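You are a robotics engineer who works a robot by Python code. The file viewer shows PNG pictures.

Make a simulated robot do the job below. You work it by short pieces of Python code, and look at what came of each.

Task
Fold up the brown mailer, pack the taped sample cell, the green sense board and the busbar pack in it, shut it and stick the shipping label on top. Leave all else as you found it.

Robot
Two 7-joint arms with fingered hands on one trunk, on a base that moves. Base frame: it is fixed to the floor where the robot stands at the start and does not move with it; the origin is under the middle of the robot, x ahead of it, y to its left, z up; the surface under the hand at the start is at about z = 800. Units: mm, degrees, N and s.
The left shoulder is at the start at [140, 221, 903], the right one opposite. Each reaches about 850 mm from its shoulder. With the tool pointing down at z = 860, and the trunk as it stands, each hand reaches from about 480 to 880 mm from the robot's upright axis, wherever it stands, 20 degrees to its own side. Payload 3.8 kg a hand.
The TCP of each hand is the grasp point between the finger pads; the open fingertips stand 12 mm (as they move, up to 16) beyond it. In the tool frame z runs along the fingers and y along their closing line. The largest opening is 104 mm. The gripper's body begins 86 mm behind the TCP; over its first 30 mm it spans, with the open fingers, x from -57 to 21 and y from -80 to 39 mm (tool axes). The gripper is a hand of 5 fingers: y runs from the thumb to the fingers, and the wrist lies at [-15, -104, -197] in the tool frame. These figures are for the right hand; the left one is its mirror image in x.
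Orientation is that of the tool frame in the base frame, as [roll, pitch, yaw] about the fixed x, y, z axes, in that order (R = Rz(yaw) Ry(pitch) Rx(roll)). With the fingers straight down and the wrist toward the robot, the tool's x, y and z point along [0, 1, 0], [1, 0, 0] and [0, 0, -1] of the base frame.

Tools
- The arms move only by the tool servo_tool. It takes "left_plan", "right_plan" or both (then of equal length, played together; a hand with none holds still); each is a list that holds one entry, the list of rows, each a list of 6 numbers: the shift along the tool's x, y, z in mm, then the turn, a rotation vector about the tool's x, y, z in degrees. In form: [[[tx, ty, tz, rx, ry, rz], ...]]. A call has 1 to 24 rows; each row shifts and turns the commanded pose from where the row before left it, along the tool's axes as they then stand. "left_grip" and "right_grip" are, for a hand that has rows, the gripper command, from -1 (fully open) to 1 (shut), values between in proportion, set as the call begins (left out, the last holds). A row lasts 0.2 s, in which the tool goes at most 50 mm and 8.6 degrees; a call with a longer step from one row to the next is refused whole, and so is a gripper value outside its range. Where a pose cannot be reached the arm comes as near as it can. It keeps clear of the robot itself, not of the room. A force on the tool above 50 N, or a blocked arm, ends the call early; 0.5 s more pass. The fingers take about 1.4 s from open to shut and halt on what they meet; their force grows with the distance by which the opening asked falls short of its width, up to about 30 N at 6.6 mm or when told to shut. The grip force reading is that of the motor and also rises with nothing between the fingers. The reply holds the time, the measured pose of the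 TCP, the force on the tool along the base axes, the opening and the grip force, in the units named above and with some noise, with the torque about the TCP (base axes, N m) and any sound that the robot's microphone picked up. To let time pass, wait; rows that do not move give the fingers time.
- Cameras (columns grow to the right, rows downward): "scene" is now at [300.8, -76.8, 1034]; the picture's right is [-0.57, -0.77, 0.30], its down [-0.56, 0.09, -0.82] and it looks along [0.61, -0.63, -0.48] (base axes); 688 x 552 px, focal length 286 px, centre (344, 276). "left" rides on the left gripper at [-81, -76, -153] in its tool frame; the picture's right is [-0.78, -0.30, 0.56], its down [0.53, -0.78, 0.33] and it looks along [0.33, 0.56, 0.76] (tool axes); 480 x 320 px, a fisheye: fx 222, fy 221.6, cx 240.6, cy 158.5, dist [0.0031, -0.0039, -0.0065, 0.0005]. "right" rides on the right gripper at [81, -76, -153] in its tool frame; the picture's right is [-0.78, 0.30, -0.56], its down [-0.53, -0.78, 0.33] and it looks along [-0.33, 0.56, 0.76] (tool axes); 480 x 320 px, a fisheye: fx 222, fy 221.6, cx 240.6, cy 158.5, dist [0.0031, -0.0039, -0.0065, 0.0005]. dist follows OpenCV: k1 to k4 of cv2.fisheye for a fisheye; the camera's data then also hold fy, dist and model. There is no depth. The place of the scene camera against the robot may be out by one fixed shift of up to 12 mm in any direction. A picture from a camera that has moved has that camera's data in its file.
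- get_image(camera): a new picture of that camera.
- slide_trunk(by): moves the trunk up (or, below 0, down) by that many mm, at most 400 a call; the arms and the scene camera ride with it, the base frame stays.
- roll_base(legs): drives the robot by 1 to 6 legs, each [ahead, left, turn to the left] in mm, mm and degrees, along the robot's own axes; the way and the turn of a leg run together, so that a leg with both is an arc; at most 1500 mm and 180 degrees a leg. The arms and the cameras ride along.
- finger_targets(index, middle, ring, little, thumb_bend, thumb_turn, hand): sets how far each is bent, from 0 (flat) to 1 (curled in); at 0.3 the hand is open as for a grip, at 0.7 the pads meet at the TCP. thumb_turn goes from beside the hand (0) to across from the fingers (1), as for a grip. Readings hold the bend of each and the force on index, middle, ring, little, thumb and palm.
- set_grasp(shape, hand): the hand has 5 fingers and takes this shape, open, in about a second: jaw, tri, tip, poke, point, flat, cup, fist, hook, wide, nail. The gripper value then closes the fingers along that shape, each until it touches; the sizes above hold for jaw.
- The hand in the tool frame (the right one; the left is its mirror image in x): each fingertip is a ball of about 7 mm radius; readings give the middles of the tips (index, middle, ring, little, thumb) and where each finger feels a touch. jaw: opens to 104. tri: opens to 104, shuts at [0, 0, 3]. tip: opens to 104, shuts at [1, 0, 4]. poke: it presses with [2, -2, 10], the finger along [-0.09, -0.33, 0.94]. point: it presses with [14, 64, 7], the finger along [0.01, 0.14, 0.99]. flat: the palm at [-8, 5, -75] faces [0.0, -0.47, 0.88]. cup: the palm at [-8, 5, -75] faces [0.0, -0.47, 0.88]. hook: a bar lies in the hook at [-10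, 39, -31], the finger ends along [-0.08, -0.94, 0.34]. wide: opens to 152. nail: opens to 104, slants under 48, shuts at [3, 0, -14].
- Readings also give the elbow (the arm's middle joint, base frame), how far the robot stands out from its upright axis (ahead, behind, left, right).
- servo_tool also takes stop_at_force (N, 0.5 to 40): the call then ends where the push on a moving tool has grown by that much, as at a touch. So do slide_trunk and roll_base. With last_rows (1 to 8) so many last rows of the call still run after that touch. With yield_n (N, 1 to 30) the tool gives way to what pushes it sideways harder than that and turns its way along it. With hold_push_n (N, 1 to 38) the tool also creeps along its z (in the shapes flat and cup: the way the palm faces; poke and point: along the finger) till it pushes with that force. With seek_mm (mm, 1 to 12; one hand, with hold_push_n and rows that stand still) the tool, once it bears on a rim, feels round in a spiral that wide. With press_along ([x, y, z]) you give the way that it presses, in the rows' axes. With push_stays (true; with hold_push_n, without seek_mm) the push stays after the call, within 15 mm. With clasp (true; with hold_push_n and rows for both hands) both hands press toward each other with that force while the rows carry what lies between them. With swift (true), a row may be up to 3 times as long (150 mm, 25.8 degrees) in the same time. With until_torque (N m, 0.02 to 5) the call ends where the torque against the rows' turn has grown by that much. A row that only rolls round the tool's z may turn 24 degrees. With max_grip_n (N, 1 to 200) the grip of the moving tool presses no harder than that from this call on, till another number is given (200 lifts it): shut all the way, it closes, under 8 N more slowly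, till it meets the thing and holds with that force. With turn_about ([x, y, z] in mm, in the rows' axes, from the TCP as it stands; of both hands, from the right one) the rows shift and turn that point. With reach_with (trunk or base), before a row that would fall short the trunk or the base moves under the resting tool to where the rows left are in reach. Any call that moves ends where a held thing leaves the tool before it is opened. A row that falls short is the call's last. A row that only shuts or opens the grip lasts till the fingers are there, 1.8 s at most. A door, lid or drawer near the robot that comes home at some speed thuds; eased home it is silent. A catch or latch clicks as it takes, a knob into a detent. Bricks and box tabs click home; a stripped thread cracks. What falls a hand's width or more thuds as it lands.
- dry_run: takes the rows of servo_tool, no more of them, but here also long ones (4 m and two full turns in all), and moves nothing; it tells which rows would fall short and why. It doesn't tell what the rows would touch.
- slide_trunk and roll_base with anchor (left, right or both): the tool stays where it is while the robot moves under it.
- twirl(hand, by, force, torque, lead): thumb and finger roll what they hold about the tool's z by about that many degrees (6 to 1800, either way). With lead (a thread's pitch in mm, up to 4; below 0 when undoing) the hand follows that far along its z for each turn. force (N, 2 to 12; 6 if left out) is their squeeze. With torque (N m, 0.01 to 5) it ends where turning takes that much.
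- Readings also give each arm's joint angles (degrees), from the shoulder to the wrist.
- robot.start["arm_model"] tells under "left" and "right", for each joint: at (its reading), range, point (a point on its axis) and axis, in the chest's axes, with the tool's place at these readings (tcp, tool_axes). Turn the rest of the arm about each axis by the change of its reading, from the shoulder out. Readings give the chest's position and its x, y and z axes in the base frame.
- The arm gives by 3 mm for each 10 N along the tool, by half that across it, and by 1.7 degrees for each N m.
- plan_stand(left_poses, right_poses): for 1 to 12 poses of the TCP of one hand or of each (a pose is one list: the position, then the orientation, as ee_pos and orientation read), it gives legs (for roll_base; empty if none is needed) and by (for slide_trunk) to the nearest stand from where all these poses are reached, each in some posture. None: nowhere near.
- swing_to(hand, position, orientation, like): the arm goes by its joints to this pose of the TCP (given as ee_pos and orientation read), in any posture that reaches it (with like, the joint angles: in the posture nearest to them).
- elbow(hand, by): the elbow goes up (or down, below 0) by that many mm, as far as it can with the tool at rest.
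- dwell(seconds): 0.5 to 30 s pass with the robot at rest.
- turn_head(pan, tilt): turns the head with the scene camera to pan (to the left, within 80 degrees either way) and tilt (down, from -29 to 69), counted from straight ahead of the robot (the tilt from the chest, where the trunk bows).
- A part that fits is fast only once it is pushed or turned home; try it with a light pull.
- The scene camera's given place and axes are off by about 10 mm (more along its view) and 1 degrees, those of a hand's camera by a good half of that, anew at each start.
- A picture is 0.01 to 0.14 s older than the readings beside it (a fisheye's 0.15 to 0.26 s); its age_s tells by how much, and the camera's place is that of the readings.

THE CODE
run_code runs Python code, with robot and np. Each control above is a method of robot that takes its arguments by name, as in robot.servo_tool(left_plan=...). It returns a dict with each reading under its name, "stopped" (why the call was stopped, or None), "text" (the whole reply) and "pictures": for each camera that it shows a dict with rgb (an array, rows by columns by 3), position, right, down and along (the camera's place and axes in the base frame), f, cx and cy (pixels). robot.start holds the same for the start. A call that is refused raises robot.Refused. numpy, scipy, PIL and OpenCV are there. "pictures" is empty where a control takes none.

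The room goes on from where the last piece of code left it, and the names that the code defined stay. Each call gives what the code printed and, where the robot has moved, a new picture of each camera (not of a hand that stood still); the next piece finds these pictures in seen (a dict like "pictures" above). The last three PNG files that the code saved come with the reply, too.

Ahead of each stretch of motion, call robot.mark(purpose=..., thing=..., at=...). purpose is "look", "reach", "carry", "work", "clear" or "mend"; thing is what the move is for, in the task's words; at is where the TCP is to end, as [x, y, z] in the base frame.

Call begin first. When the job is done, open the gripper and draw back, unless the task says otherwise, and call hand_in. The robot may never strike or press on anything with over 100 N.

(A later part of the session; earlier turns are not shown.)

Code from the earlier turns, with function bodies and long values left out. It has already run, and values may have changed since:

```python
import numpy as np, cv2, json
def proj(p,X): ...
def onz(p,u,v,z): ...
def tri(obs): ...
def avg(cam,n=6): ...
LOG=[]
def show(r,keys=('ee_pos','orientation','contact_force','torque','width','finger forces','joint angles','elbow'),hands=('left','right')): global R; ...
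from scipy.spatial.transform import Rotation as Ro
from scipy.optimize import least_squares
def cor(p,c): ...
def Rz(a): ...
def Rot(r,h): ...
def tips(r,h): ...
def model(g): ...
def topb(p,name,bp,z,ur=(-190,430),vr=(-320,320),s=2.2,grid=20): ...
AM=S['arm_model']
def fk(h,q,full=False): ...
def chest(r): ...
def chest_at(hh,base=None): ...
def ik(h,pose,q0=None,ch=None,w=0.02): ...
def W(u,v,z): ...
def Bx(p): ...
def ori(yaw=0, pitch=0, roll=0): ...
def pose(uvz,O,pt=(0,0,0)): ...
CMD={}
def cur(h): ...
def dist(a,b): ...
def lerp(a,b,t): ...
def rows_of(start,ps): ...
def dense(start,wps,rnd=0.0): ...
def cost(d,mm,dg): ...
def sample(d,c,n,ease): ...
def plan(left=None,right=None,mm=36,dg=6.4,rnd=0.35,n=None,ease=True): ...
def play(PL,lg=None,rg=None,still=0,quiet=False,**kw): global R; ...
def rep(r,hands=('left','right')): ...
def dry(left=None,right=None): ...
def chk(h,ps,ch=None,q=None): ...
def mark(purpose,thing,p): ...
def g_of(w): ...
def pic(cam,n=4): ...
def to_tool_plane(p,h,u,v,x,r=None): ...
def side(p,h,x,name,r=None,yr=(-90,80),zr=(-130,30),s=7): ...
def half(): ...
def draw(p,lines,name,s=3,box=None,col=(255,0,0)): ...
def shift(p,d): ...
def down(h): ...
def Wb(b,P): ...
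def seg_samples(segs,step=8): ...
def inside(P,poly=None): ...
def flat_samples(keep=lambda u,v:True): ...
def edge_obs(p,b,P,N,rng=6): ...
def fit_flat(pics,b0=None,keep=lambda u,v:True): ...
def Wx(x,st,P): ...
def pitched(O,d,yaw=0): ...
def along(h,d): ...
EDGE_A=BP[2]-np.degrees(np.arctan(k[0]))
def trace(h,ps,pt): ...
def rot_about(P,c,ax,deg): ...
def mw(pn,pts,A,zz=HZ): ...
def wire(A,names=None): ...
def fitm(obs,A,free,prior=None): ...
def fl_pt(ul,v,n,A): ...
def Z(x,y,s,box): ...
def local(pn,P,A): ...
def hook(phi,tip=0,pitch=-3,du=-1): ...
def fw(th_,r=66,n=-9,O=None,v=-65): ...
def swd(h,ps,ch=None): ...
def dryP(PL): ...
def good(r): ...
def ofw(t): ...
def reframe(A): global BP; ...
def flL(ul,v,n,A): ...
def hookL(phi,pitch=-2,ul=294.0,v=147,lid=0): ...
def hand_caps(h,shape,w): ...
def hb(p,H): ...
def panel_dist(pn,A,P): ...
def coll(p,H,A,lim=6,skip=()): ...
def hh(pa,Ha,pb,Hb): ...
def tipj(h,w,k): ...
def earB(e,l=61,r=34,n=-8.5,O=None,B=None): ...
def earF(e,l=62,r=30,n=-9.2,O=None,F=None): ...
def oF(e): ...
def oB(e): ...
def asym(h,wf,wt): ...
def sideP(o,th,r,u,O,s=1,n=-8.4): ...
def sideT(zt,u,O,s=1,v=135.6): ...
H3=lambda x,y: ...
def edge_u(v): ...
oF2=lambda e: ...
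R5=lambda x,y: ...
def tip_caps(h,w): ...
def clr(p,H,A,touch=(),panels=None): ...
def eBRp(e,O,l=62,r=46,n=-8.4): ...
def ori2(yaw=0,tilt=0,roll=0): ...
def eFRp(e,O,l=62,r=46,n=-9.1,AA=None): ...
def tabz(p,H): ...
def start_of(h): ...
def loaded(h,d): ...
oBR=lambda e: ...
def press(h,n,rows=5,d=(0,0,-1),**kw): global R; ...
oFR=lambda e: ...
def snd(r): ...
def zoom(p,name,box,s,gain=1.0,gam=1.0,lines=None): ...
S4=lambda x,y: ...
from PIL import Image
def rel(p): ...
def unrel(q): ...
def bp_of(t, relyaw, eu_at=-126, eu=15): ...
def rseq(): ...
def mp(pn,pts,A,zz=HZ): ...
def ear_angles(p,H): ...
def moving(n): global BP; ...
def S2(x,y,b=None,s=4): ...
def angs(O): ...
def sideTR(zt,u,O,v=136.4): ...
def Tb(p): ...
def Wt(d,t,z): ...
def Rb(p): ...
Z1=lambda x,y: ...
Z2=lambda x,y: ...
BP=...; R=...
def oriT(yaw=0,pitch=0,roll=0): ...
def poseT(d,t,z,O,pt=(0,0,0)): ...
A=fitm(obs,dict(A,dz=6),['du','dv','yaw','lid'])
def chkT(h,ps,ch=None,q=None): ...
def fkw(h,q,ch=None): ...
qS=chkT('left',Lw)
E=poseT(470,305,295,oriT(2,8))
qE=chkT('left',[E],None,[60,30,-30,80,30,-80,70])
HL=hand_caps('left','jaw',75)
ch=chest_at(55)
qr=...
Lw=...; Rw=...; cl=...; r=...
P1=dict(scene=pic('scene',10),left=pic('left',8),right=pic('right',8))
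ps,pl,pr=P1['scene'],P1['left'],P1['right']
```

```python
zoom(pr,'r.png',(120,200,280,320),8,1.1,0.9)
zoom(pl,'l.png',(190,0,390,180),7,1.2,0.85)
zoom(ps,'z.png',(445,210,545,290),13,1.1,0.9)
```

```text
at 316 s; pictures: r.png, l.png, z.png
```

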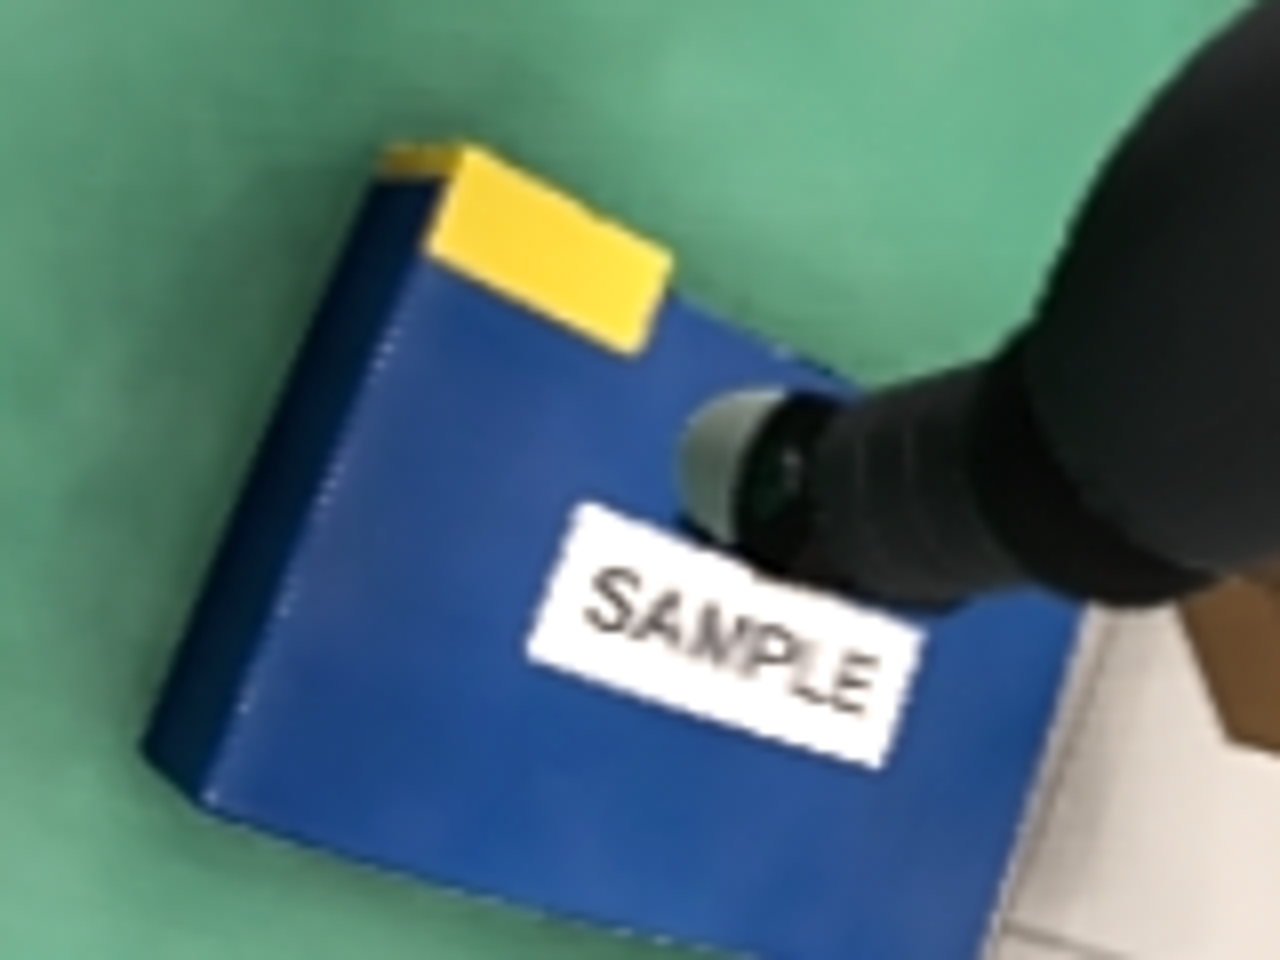

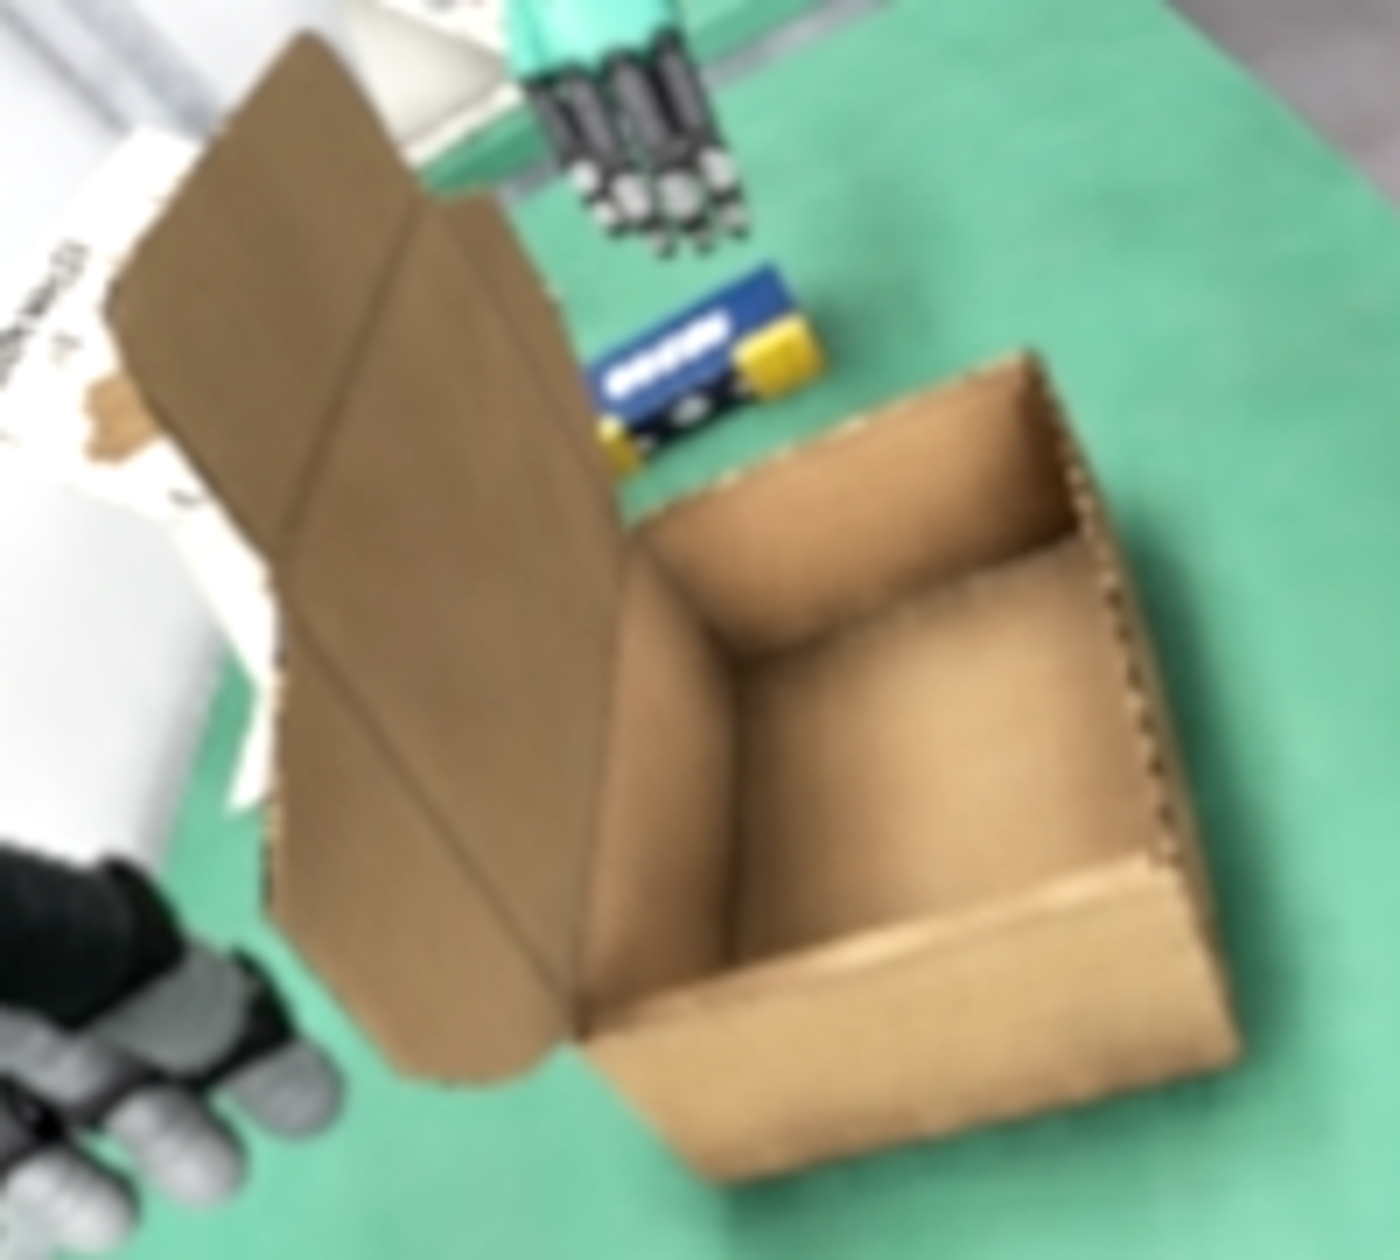

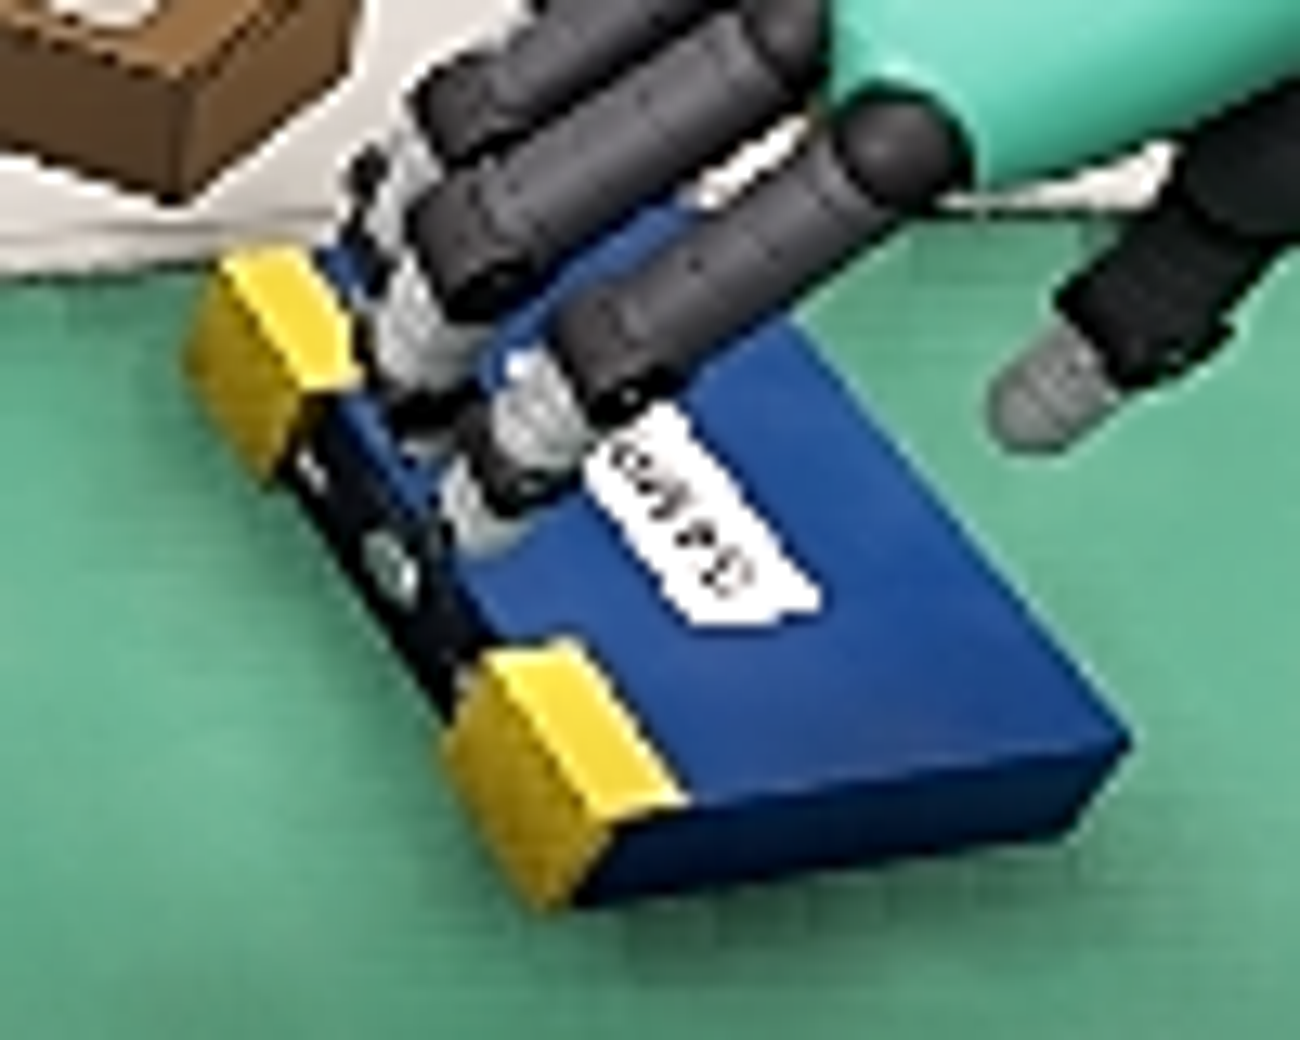

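```python
def ZZ(box,s): return lambda x,y:np.array([(x+.5)/s-.5+box[0],(y+.5)/s-.5+box[1]])
z1=ZZ((105,190),9);z2=ZZ((225,130),4);z3=ZZ((170,230),8);zr=ZZ((120,200),8);zl=ZZ((190,0),7);zc=ZZ((445,210),13)
def blk(x,s): # x: d,t,yaw,a,b,h ; s: signs along a (yaw dir), b (left), height share
    return Wt(x[0],x[1],0)+Rz(EDGE_A+x[2])@np.array([s[0]*x[3]/2,s[1]*x[4]/2,s[2]*x[5]])
def fitb(obs,x0,sig=(99,99,99,99,99,99)):
    x0=np.array(x0,float);f=lambda x:np.r_[np.concatenate([proj(p,blk(x,s))-uv for p,s,uv in obs]),(x-x0)/np.array(sig)]
    s=least_squares(f,x0,loss='soft_l1');print(s.x.round(1),'res',s.fun[:2*len(obs)].round(1).tolist());return s.x
def bwire(x):
    c=[(-1,-1),(1,-1),(1,1),(-1,1),(-1,-1)]
    return [[blk(x,(a,b,z)) for a,b in c] for z in(0,1)]+[[blk(x,(a,b,0)),blk(x,(a,b,1))] for a,b in c[:4]]
print('cell');CELL=fitb([(pr,(-1,-1,1),zr(205,803)),(pr,(-1,-1,0),zr(141,748)),(pr,(-1,1,1),zr(465,143)),(pr,(-1,1,0),zr(381,155)),
 (ps,(-1,-1,1),zc(1133,742)),(ps,(-1,-1,0),zc(1060,833)),(ps,(-1,1,1),zc(607,820)),(ps,(-1,1,0),zc(543,912)),(ps,(1,1,1),zc(222,254)),(ps,(1,1,0),zc(182,355)),(pl,(-1,-1,1),zl(772,260)),(pl,(-1,1,1),zl(800,316))],[366,-388,5,148,98,27])
print('tape',[(Rz(-EDGE_A-CELL[2])@(onz(pr,*zr(*q),827)-Wt(CELL[0],CELL[1],0))).round(1) for q in[(675,255),(668,293),(850,383),(1090,605),(985,950)]])
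print('busbar');BUS=fitb([(ps,(1,1,1),z1(575,360)),(ps,(1,-1,1),z1(993,360)),(ps,(-1,-1,1),z1(930,494)),(ps,(-1,-1,0),z1(945,528)),(ps,(1,-1,0),z1(1006,396)),(pl,(1,1,1),z3(353,658))],[480,345,-6,60,100,18])
print('disp');DISP=fitb([(ps,(1,1,1),z1(120,525)),(ps,(1,-1,1),z1(635,388)),(ps,(-1,-1,1),z1(675,675)),(ps,(-1,1,1),z1(97,842)),(ps,(-1,1,0),z1(285,1025)),(ps,(-1,-1,0),z1(803,866)),(ps,(1,-1,0),z1(765,585)),(pl,(1,-1,1),z3(503,408)),(pl,(-1,-1,1),z3(962,238))],[370,390,20,110,120,70])
for a,b in[((558,465),(598,472)),((585,800),(1165,268)),((190,918),(1292,700))]:
    X,e=tri([(ps,*z1(*a)),(pl,*z3(*b))]);print('label',Tb(X).round(1),e)
print('label on z',[Tb(onz(ps,*z1(*q),800+DISP[5]+.5)).round(1) for q in[(203,558),(558,465),(585,800),(190,918)]])
print('board',[Tb(onz(ps,*z1(*q),801.6)).round() for q in[(890,224),(1240,207)]],'conn',Tb(tri([(ps,*z1(897,192)),(pl,*z3(215,388))])[0]).round(1))
obs=[(ps,'F',(-160,124),z2(190,704)),(ps,'F',(-160,-124),z2(741,696)),(ps,'F',(-81.5,124),z2(217,791)),(ps,'F',(-81.5,-124),z2(717,781)),(ps,'lid',(322,115),z2(184,210)),(ps,'lid',(322,-115),z2(725,203)),(ps,'B',(160,124),z2(226,445)),(ps,'B',(160,-124),z2(692,440)),(ps,'flR',(290,-185),z2(860,253)),
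(pl,'oL',(-82,126.5),zl(1243,1052)),(pl,'oL',(82,126.5),zl(722,1186)),(pl,'F',(-160,-124),zl(1030,350)),(pl,'oL',(82,206),zl(582,1045)),(pl,'lid',(322,-115),zl(425,187)),(pr,'oR',(-82,-126.5),(193,69)),(pr,'F',(-160,124),(271,14))]
A=fitm(obs+[(ps,'flL',(290,185),z2(50,266))],A,['du','dv','yaw','lid','F','B','flL','flR']);reframe(A);print(BP,Tb(W(0,0,0)),BP[2]-EDGE_A)
draw(ps,wire(A)+bwire(CELL)+bwire(BUS)+bwire(DISP),'w.png',3,(100,120,560,350));draw(pr,wire(A)+bwire(CELL),'r.png',3)
```

```text
cell
[ 366.5 -387.4    4.8  148.4   98.3   29.1] res [0.0, 0.5, -0.5, -0.3, 0.3, 1.3, -0.1, 0.1, -0.1, -0.0, -0.7, 1.4, -0.2, -0.1, -0.3, 1.2, -0.2, -0.1, -0.6, 0.7, 0.0, -0.1, 0.6, 1.5]
tape [array([-35.5,  51.4,  27. ]), array([-34.4,  45.6,  27. ]), array([ 3.8, 45.8, 27. ]), array([72.9, 26.2, 27. ]), array([ 72.7, -41.7,  27. ])]
busbar
[489.8 359.1  -4.7  55.9 116.1  14.7] res [1.2, 0.4, -0.6, -0.0, 0.1, -0.1, 0.6, 0.4, -0.1, 0.2, -0.6, 0.6]
disp
[366.4 386.7  18.6 106.  117.7  74.1] res [0.3, 0.2, 1.3, 0.5, 0.1, 0.1, -0.2, -0.1, 0.1, 1.3, 0.4, 1.2, 0.3, 1.5, -1.2, 0.5, -0.8, 0.7]
label [404.6 358.5  78.2] [array([0. , 0.2]), array([-0.3, -0.1])]
label [295.1 321.4  77.5] [array([-0.2,  0.3]), array([-0.5, -0.2])]
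label [269.9 393.4  78.2] [array([-0.1,  0.1]), array([-0.2, -0.1])]
label on z [array([384.3, 435.6,  74.6]), array([409.4, 361.6,  74.6]), array([298.5, 323.4,  74.6]), array([273.3, 396.5,  74.6])]
board [array([598., 350.,   2.]), array([596., 241.,   2.])] conn [600.3 344.8   9.7]
{'du': -10.2, 'dv': 1.4, 'yaw': 0.3, 'lid': 15.6, 'F': 90.4, 'B': 84.1, 'flL': -2.2, 'flR': -2.3} res [-0.0, 0.4, 0.0, -0.6, 0.8, 1.0, -0.7, 0.7, 0.2, 0.1, 0.4, -0.2, 1.8, 0.2, -1.3, -0.6, 1.6, -0.3, 0.2, 2.0, -0.8, 0.8, 0.4, 0.9, -0.3, 0.6, -0.1, -0.9, -1.8, 0.7, -0.6, 0.3, -1.4, -0.2]
[ 474.3  -526.19  -11.92] [281.77 -11.91   0.  ] -4.056000250239123
at 316 s; pictures: w.png, r.png
```

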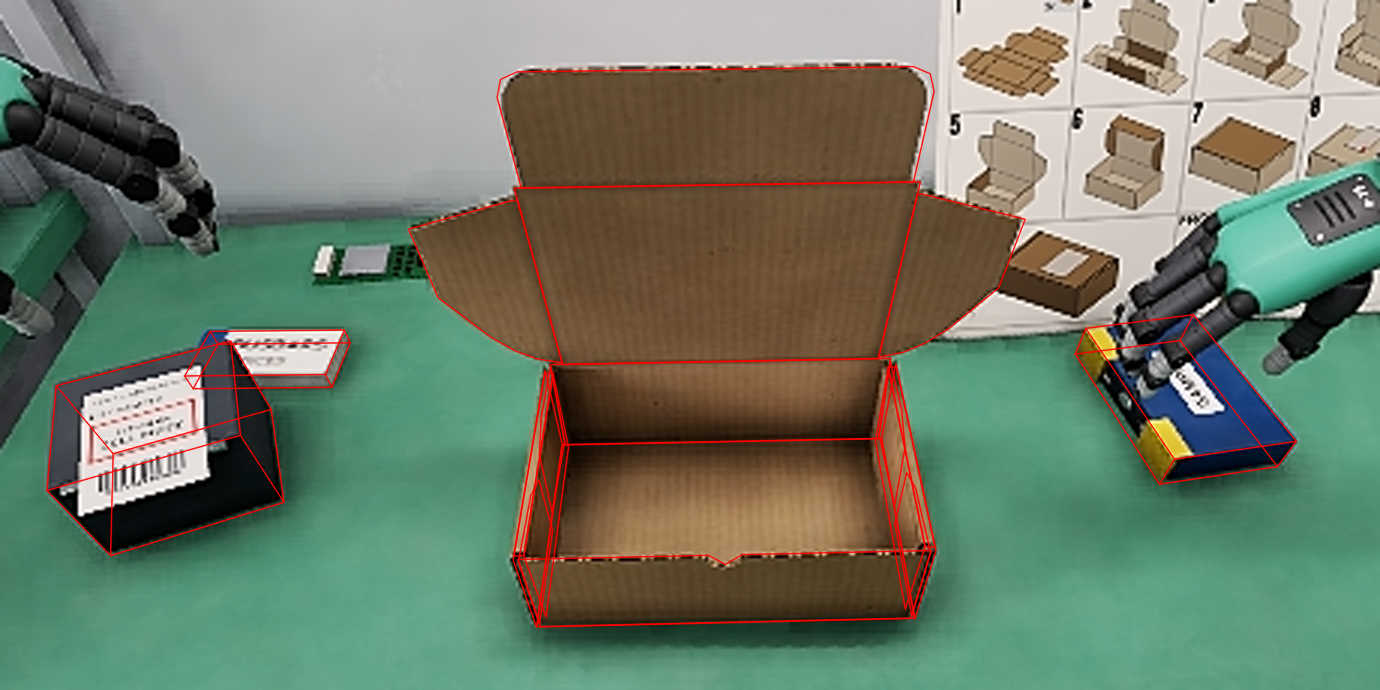

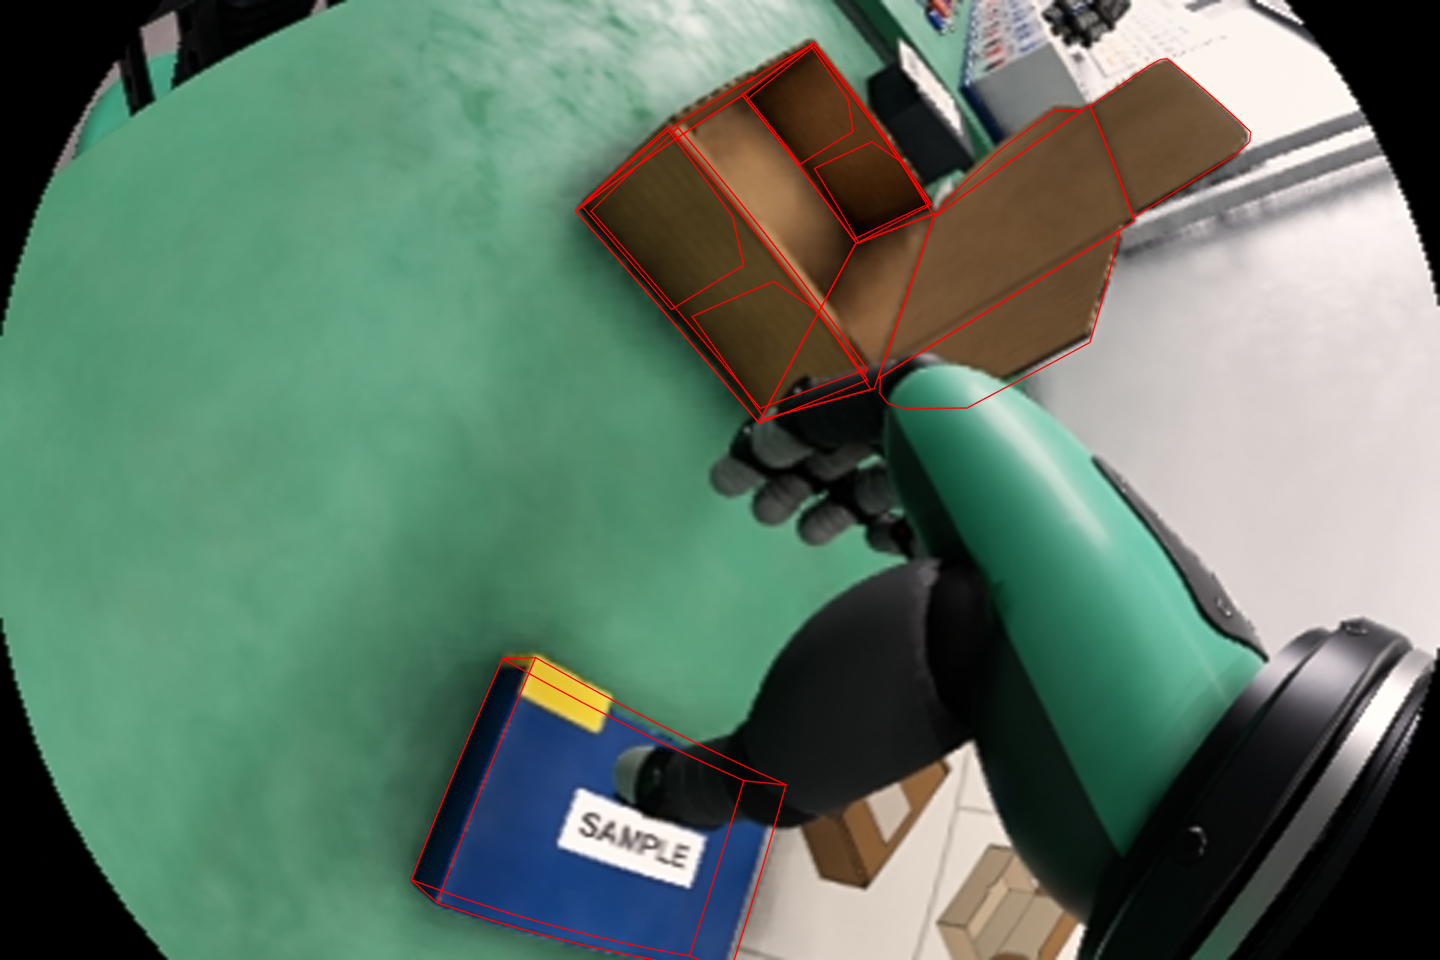

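```python
def ike(h,p,q0,ez,ch=None):
    c,C=ch or chest(R);lo,hi=np.array(AM[h]['range']).T;Pd=C.T@(p[0]-c);Td=C.T@p[1]
    def f(q):
        P,T,pts=fk(h,q,True);return np.r_[P-Pd,np.degrees(Ro.from_matrix(T@Td.T).as_rotvec())*3,0.3*((c+C@pts[3])[2]-800-ez)]
    s=least_squares(f,np.clip(q0,lo+2.1,hi-2.1),bounds=(lo+2,hi-2));return s.x
E=poseT(490,305,290,oriT(2,8));qS=np.array(R['left_joint angles'])
for ez in(330,370,400):
    qE=ike('left',E,[66,45,-32,83,42,-80,24],ez);chkT('left',[E],None,qE)
qE=ike('left',E,[66,45,-32,83,42,-80,24],380)
for t in np.linspace(0,1,6):
    p=fkw('left',qS+(qE-qS)*t);T_=np.array([Tb(x) for x in HL[0]@p[1].T+p[0]]);print(round(t,1),Tb(p[0]).round(),T_.min(0).round(),T_.max(0).round())
def rpy(O): return [float(v) for v in Ro.from_matrix(O).as_euler('xyz',degrees=True)]
print(rpy(cur('left')[1]),R['left_orientation'])
```

```text
left err 0.0 [ 70.  43. -37.  77.  43. -77.  23.] elb [ 77. 411. 330.] wr [359. 315. 471.] sw 523
left err 0.0 [ 81.  51. -57.  77.  54. -70.  30.] elb [ 69. 434. 370.] wr [359. 315. 471.] sw 523
left err 0.0 [ 91.  54. -73.  77.  61. -64.  33.] elb [ 64. 443. 400.] wr [359. 315. 471.] sw 523
0.0 [299. 300. 235.] [174. 256. 221.] [352. 447. 399.]
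0.2 [388. 235. 349.] [217. 202. 314.] [426. 427. 433.]
0.4 [473. 255. 437.] [276. 236. 394.] [499. 401. 498.]
0.6 [541. 305. 437.] [329. 266. 395.] [566. 373. 491.]
0.8 [554. 325. 364.] [346. 242. 333.] [590. 379. 447.]
1.0 [490. 305. 290.] [359. 214. 281.] [534. 349. 471.]
[164.89999999999998, -0.19999999999998755, 12.099999999999998] [164.9, -0.2, 12.1]
at 316 s; pictures: none, as the robot has not moved
```

```python
mark('reach','green sense board',shift(E,(0,0,-195)))
R=robot.swing_to(hand='left',position=[float(v) for v in E[0]],orientation=rpy(E[1]),like=[float(v) for v in qE]);LOG.append(R);CMD.clear();rep(R,['left']);print(Tb(R['left_ee_pos']).round(),Tb(R['left_elbow']).round())
if not R['stopped'] and R['left_joint angles'][5]<0:
    mark('reach','taped sample cell',cur('right'))
    R=robot.set_grasp(shape='wide',hand='right');LOG.append(R);print(R['right_width'],R['right_fingertips'])
```

```text
t 319.8 stopped: None
left uvz [185.8 329.4 289.5] F [-0.8 -0.5 -0.3] T [0.02, 0.0, 0.0] w 79.3 ff [0.0, 0.0, 0.0, 0.0, 0.0, 0.0] q [82, 51, -59, 77, 55, -69, 30] elb [-246.  430.  370.]
   index [231.8 328.4 291.9] mid [230.3 344.8 292.7] thumb [139.8 324.  279.9]
  * stops so far 1, the hardest at 56 N
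[490. 303. 290.] [ 67. 435. 370.]
151.2 [[5.9, 82.2, -14.0], [-11.0, 80.8, -11.6], [-27.1, 81.6, -13.8], [-45.1, 73.6, -33.5], [0.4, -84.0, -14.3]]
at 321 s; pictures: scene, right, left
```

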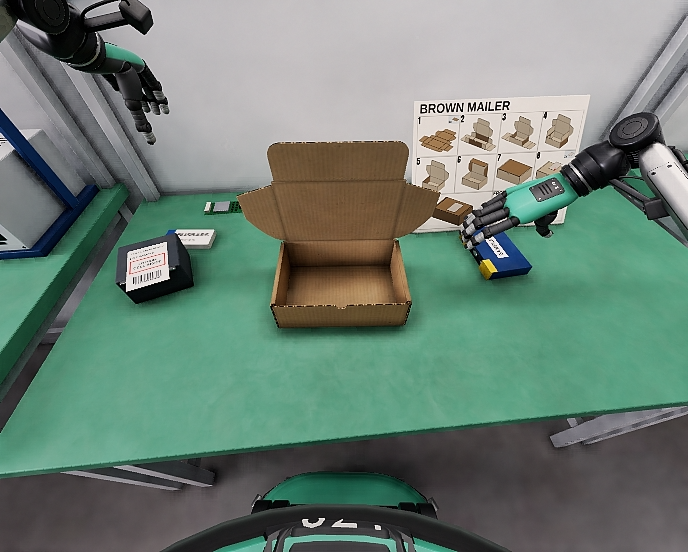

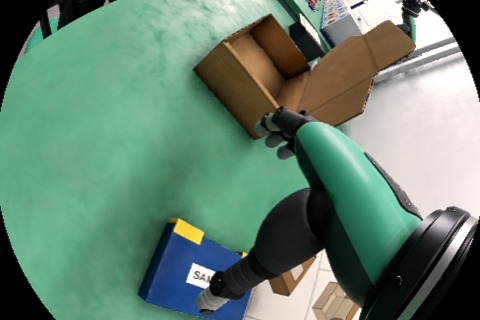

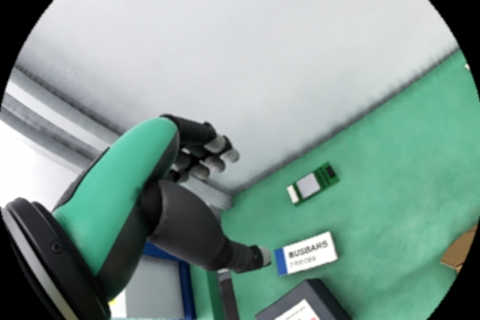

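```python
P2=dict(left=pic('left',8));zoom(P2['left'],'l0.png',(255,150,365,300),7,1.1,0.9)
mark('reach','green sense board',shift(E,(0,0,-195)))
R=robot.slide_trunk(by=-195,anchor='right');LOG.append(R);CMD.clear();rep(R);snd(R)
print(Tb(R['left_ee_pos']).round(),Tb(R['left_elbow']).round(),Tb(R['right_ee_pos']).round(),Tb(R['right_elbow']).round(),R['trunk travel left (down, up)'])
P3=dict(scene=pic('scene',8),left=pic('left',10));Image.fromarray(P3['left']['rgb']).resize((1440,960),Image.LANCZOS).save('l.png')
```

```text
t 324.2 stopped: None
left uvz [184.3 331.1  96. ] F [-0.3  0.6  0.2] T [0.03, 0.01, -0.02] w 79.3 ff [0.0, 0.0, 0.0, 0.1, 0.1, 0.1] q [75, 50, -24, 97, 45, -88, 27] elb [-198.  436.   86.]
   index [230.3 330.1  98.5] mid [228.8 346.6  99.2] thumb [138.3 325.7  86.4]
right uvz [  29.3 -322.5  119.8] F [-0.3  0.3 -0.3] T [0.03, 0.04, -0.04] w 151.8 ff [0.0, 0.0, 0.1, 0.1, 0.0, 0.0] q [79, 50, -16, 87, 101, -116, -67] elb [-226. -443.  105.]
   index [   9.4 -241.6  133.3] mid [  26.9 -239.6  135.5] thumb [  37.5 -406.8  134.1]
  * stops so far 1, the hardest at 56 N
SOUND: []
[489. 305.  96.] [116. 437.  86.] [ 288. -336.  120.] [  25. -438.  104.] [-82.0, 374.0]
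at 324 s; pictures: scene, left, l0.png, l.png
```

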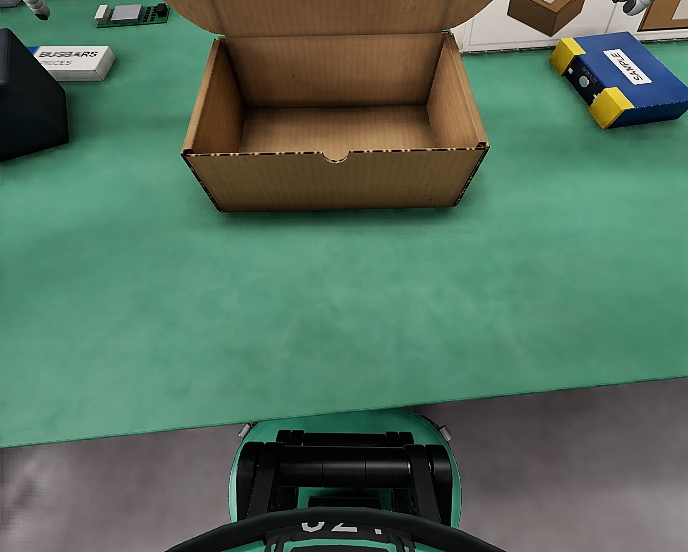

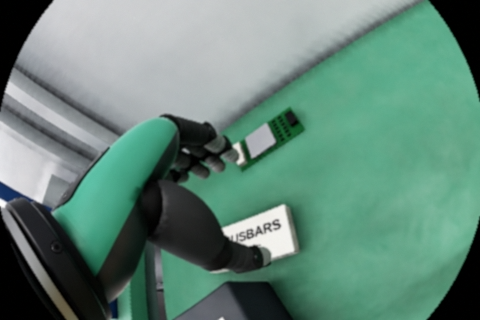

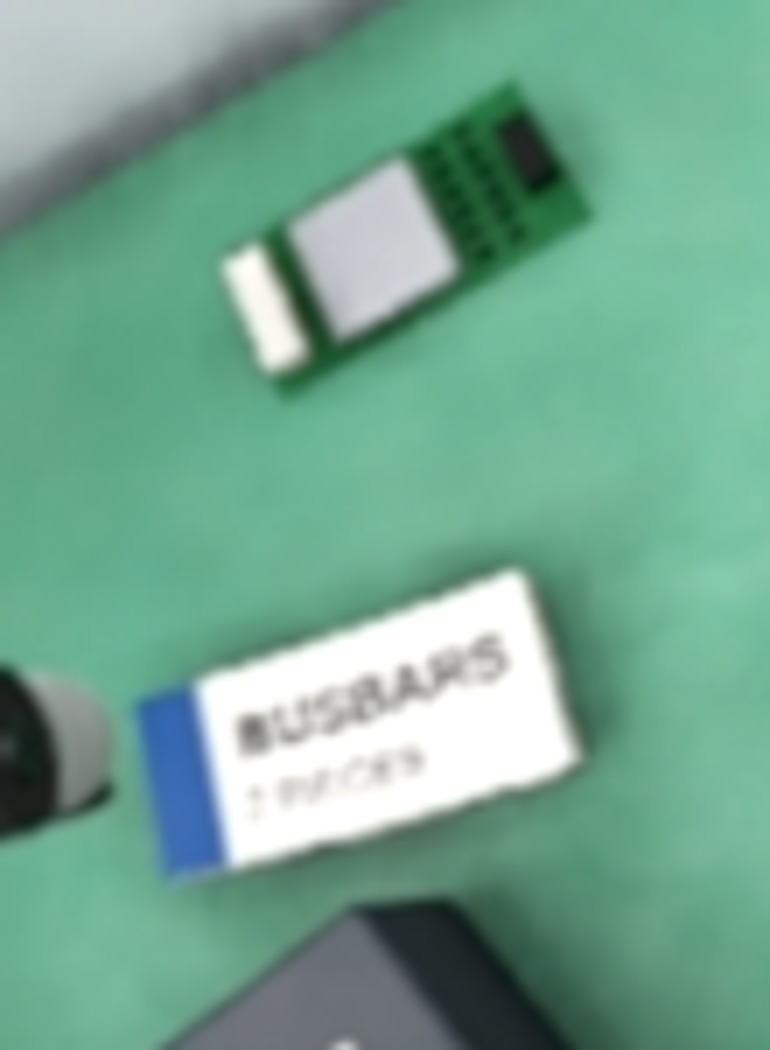

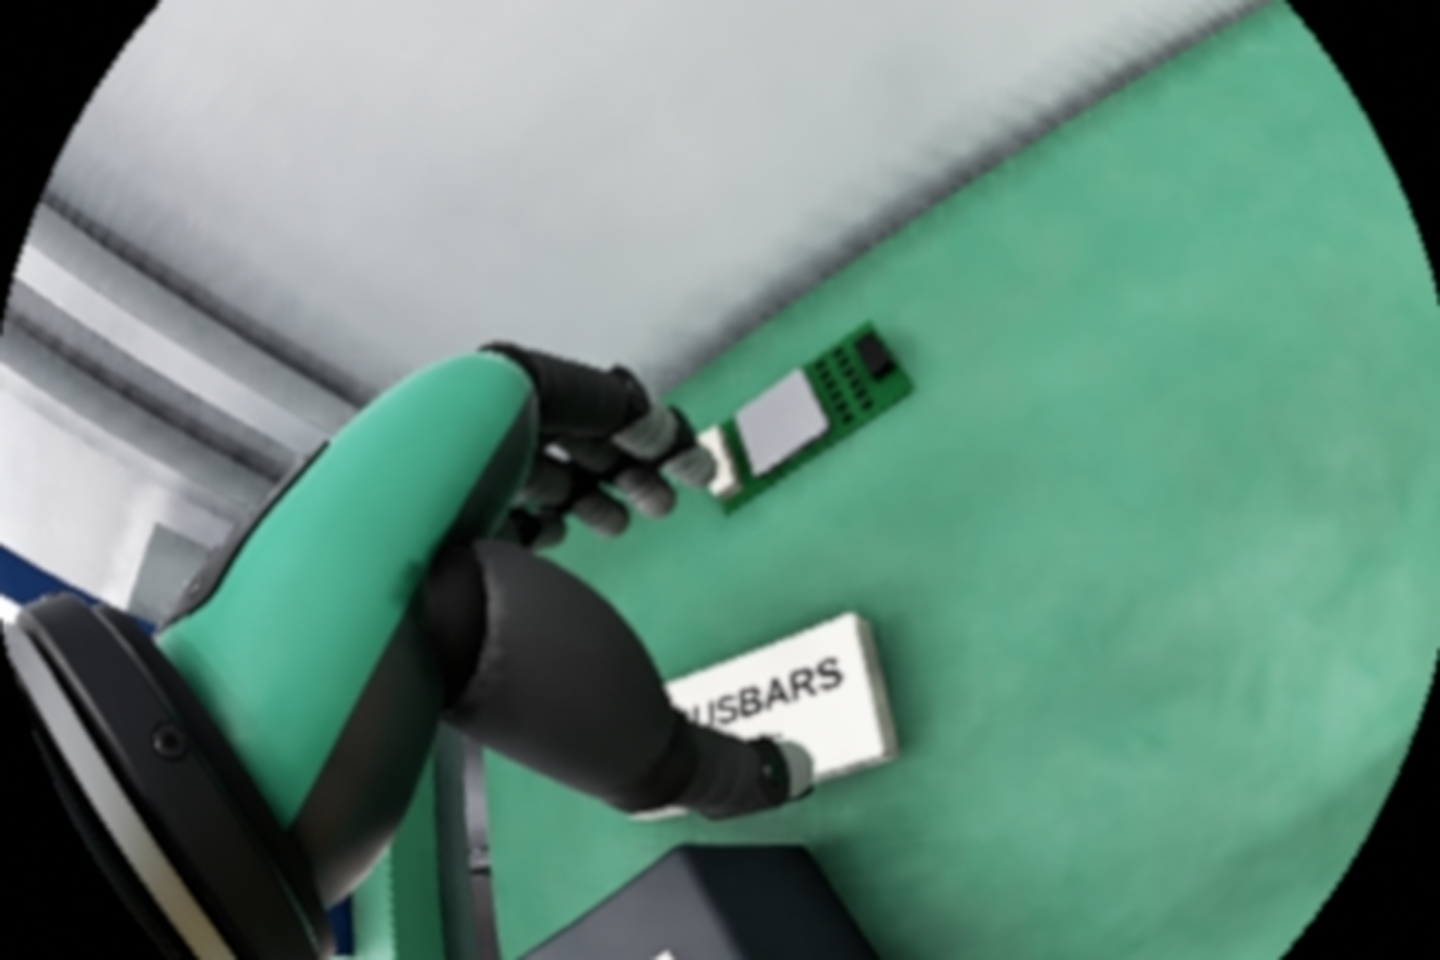

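```python
zoom(P3['left'],'l.png',(228,100,312,176),16,1.15,0.85);zoom(P3['scene'],'z.png',(20,0,180,90),9,1.15,0.85)
```

```text
at 324 s; pictures: l.png, z.png
```

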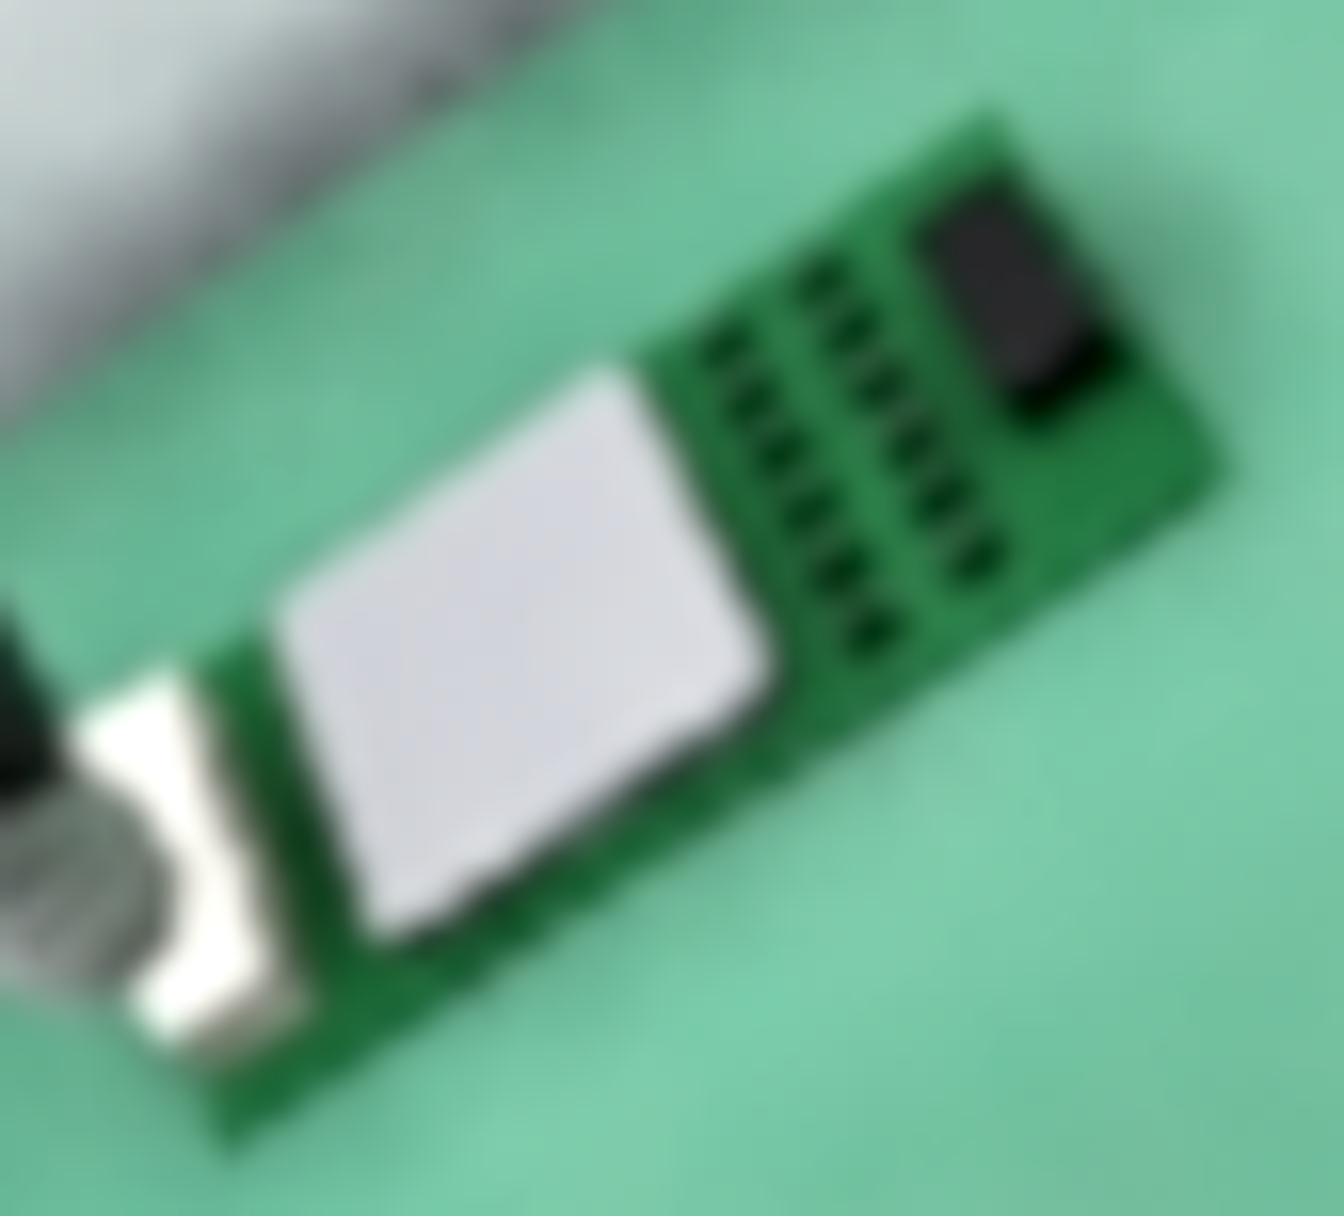

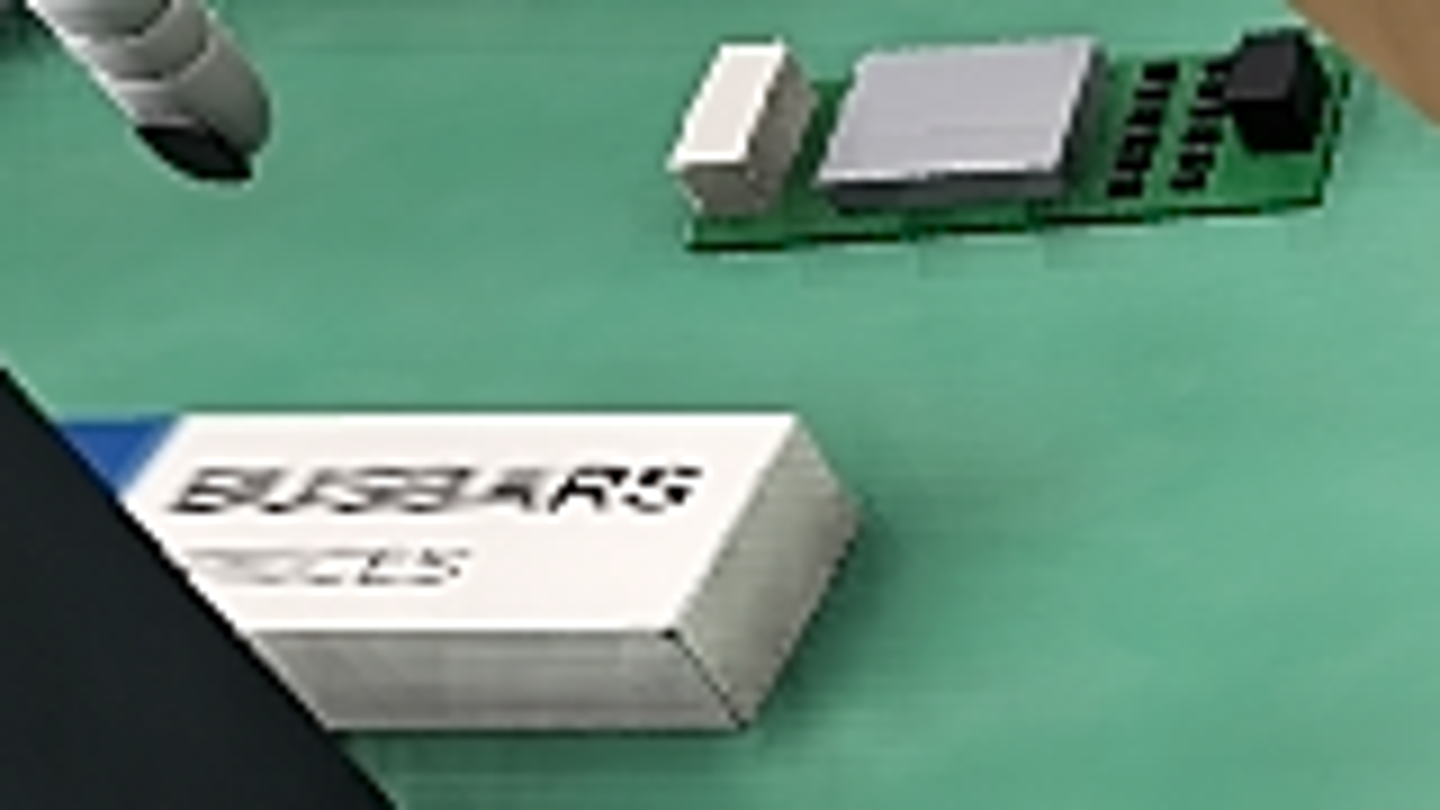

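```python
a0_=ZZ((255,150),7);a1=ZZ((228,100),16);s1=ZZ((20,0),9);L2=P2['left'];L3=P3['left'];S3=P3['scene']
print('pcb');PCB=fitb([(L3,(1,-1,1),a1(997,97)),(L3,(-1,-1,1),a1(1238,465)),(L3,(-1,1,1),a1(222,1150)),(L2,(1,-1,1),a0_(516,76)),(L2,(-1,-1,1),a0_(596,213)),(L2,(-1,1,1),a0_(285,404))],[622,296,0,52,110,1.6],(99,99,99,99,99,.01))
print('pcb scene');PCBs=fitb([(S3,(-1,1,0),s1(688,252)),(S3,(-1,-1,0),s1(1322,207)),(S3,(1,-1,1),s1(1352,50))],[622,296,0,52,110,1.6],(99,99,99,99,99,.01))
print('shield');SH=fitb([(L3,(1,-1,1),a1(617,350)),(L3,(-1,-1,1),a1(780,675)),(L3,(-1,1,1),a1(378,958)),(L3,(1,1,1),a1(263,612)),(L2,(1,-1,1),a0_(402,153)),(L2,(-1,-1,1),a0_(461,268)),(L2,(-1,1,1),a0_(337,343)),(L2,(1,1,1),a0_(287,222))],[622,305,0,42,42,7],(99,99,99,99,99,3))
fitb([(S3,(1,-1,1),s1(1090,38)),(S3,(-1,-1,1),s1(1055,166)),(S3,(-1,1,1),s1(818,184)),(S3,(1,1,1),s1(868,53)),(S3,(-1,1,.25),s1(830,213)),(S3,(-1,-1,.25),s1(1062,197))],[622,305,0,42,42,7])
print('conn');CN=fitb([(S3,(1,-1,1),s1(782,40)),(S3,(-1,-1,1),s1(742,160)),(S3,(-1,1,1),s1(670,165)),(S3,(1,1,1),s1(722,45)),(S3,(-1,1,.15),s1(700,217)),(S3,(-1,-1,.15),s1(770,210))],[622,340,0,38,12,11])
print('blk');fitb([(S3,(1,-1,1),s1(1303,28)),(S3,(-1,-1,1),s1(1290,90)),(S3,(-1,1,1),s1(1222,95)),(S3,(-1,1,.15),s1(1243,153)),(S3,(-1,-1,.15),s1(1315,147))],[622,250,0,24,12,11])
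print('bus');BUS=fitb([(L2,(1,-1,1),a0_(523,567)),(L2,(-1,-1,1),a0_(578,762)),(L2,(-1,1,1),a0_(166,878)),(L2,(1,1,1),a0_(133,700)),(L3,(1,-1,1),H3(855,612)),(L3,(-1,-1,1),H3(887,755)),(L3,(-1,-1,0),H3(901,750))],BUS,(99,99,99,99,99,2))
fitb([(S3,(1,-1,1),s1(797,413)),(S3,(-1,-1,1),s1(670,630)),(S3,(-1,-1,0),s1(745,728)),(S3,(1,-1,0),s1(865,515))],BUS,(99,99,1,99,.1,99))
print('disp corner',Tb(tri([(L2,*a0_(358,905)),(L3,*H3(680,846)),(ps,*z1(635,388))])[0]).round(1),Tb(onz(L2,*a0_(455,900),800)).round(1),Tb(onz(L3,*H3(805,846),800)).round(1))
```

```text
pcb
[625.7 292.6   2.1  55.1 110.3   1.6] res [-0.0, -0.1, 0.3, -0.3, 0.1, -0.1, -0.3, 0.3, -0.1, 0.4, -0.3, -0.1]
pcb scene
[626.7 296.1   1.5  50.9 111.3   1.6] res [0.0, 0.0, -0.0, -0.0, 0.0, 0.0]
shield
[626.2 302.4   1.9  46.   43.8   6.4] res [0.4, -0.1, 0.2, -0.2, 0.2, -0.9, 0.0, -0.4, -0.4, 0.2, -0.1, 0.6, -0.2, 0.5, -0.7, 0.7]
[630.8 306.9   1.8  45.5  40.8   5.3] res [0.2, -0.1, -0.5, 0.2, -0.2, 0.1, -0.1, 0.1, 0.3, -0.1, 0.3, -0.2]
conn
[630.1 345.    2.6  41.8  11.8   8.5] res [0.3, -0.0, -0.3, 0.1, 0.0, 0.1, -0.3, 0.0, 0.3, -0.2, 0.0, -0.0]
blk
[630.8 249.6   2.8  22.   12.4   9.6] res [0.0, 0.0, -0.1, 0.0, -0.3, 0.1, 0.3, -0.1, 0.0, -0.1]
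bus
[410.  307.2 -35.5  45.8 297.2  14. ] res [95.8, 51.9, 80.1, 50.5, -9.4, -0.6, 1.9, 4.1, 0.8, -0.6, -27.6, -0.3, -34.5, -2.5]
[514.  449.9 -10.5  53.7 297.2  14.7] res [1.3, 0.7, -1.1, -0.7, -1.1, -0.5, 1.2, 0.6]
disp corner [383.4 279.9 160.1] [436.3 347.3   0. ] [254.6 200.6   0. ]
at 324 s; pictures: none, as the robot has not moved
```

```python
print(H3(855,612),H3(300,300),a0_(523,567))
BUS=np.array([489.8,359.1,-4.7,55.9,116.1,14.7])
for p in(L2,L3): print([proj(p,blk(BUS,s)).round(1) for s in[(1,-1,1),(-1,-1,1),(-1,1,1),(1,1,1)]])
```

```text
[454.67 293.67] [269.67 189.67] [329.29 230.57]
[array([327.4, 231.2]), array([335.5, 259. ]), array([279.5, 276.1]), array([274.5, 250.2])]
[array([282.2, 202.8]), array([293.4, 249.6]), array([210.9, 272. ]), array([207.7, 232.7])]
at 324 s; pictures: none, as the robot has not moved
```

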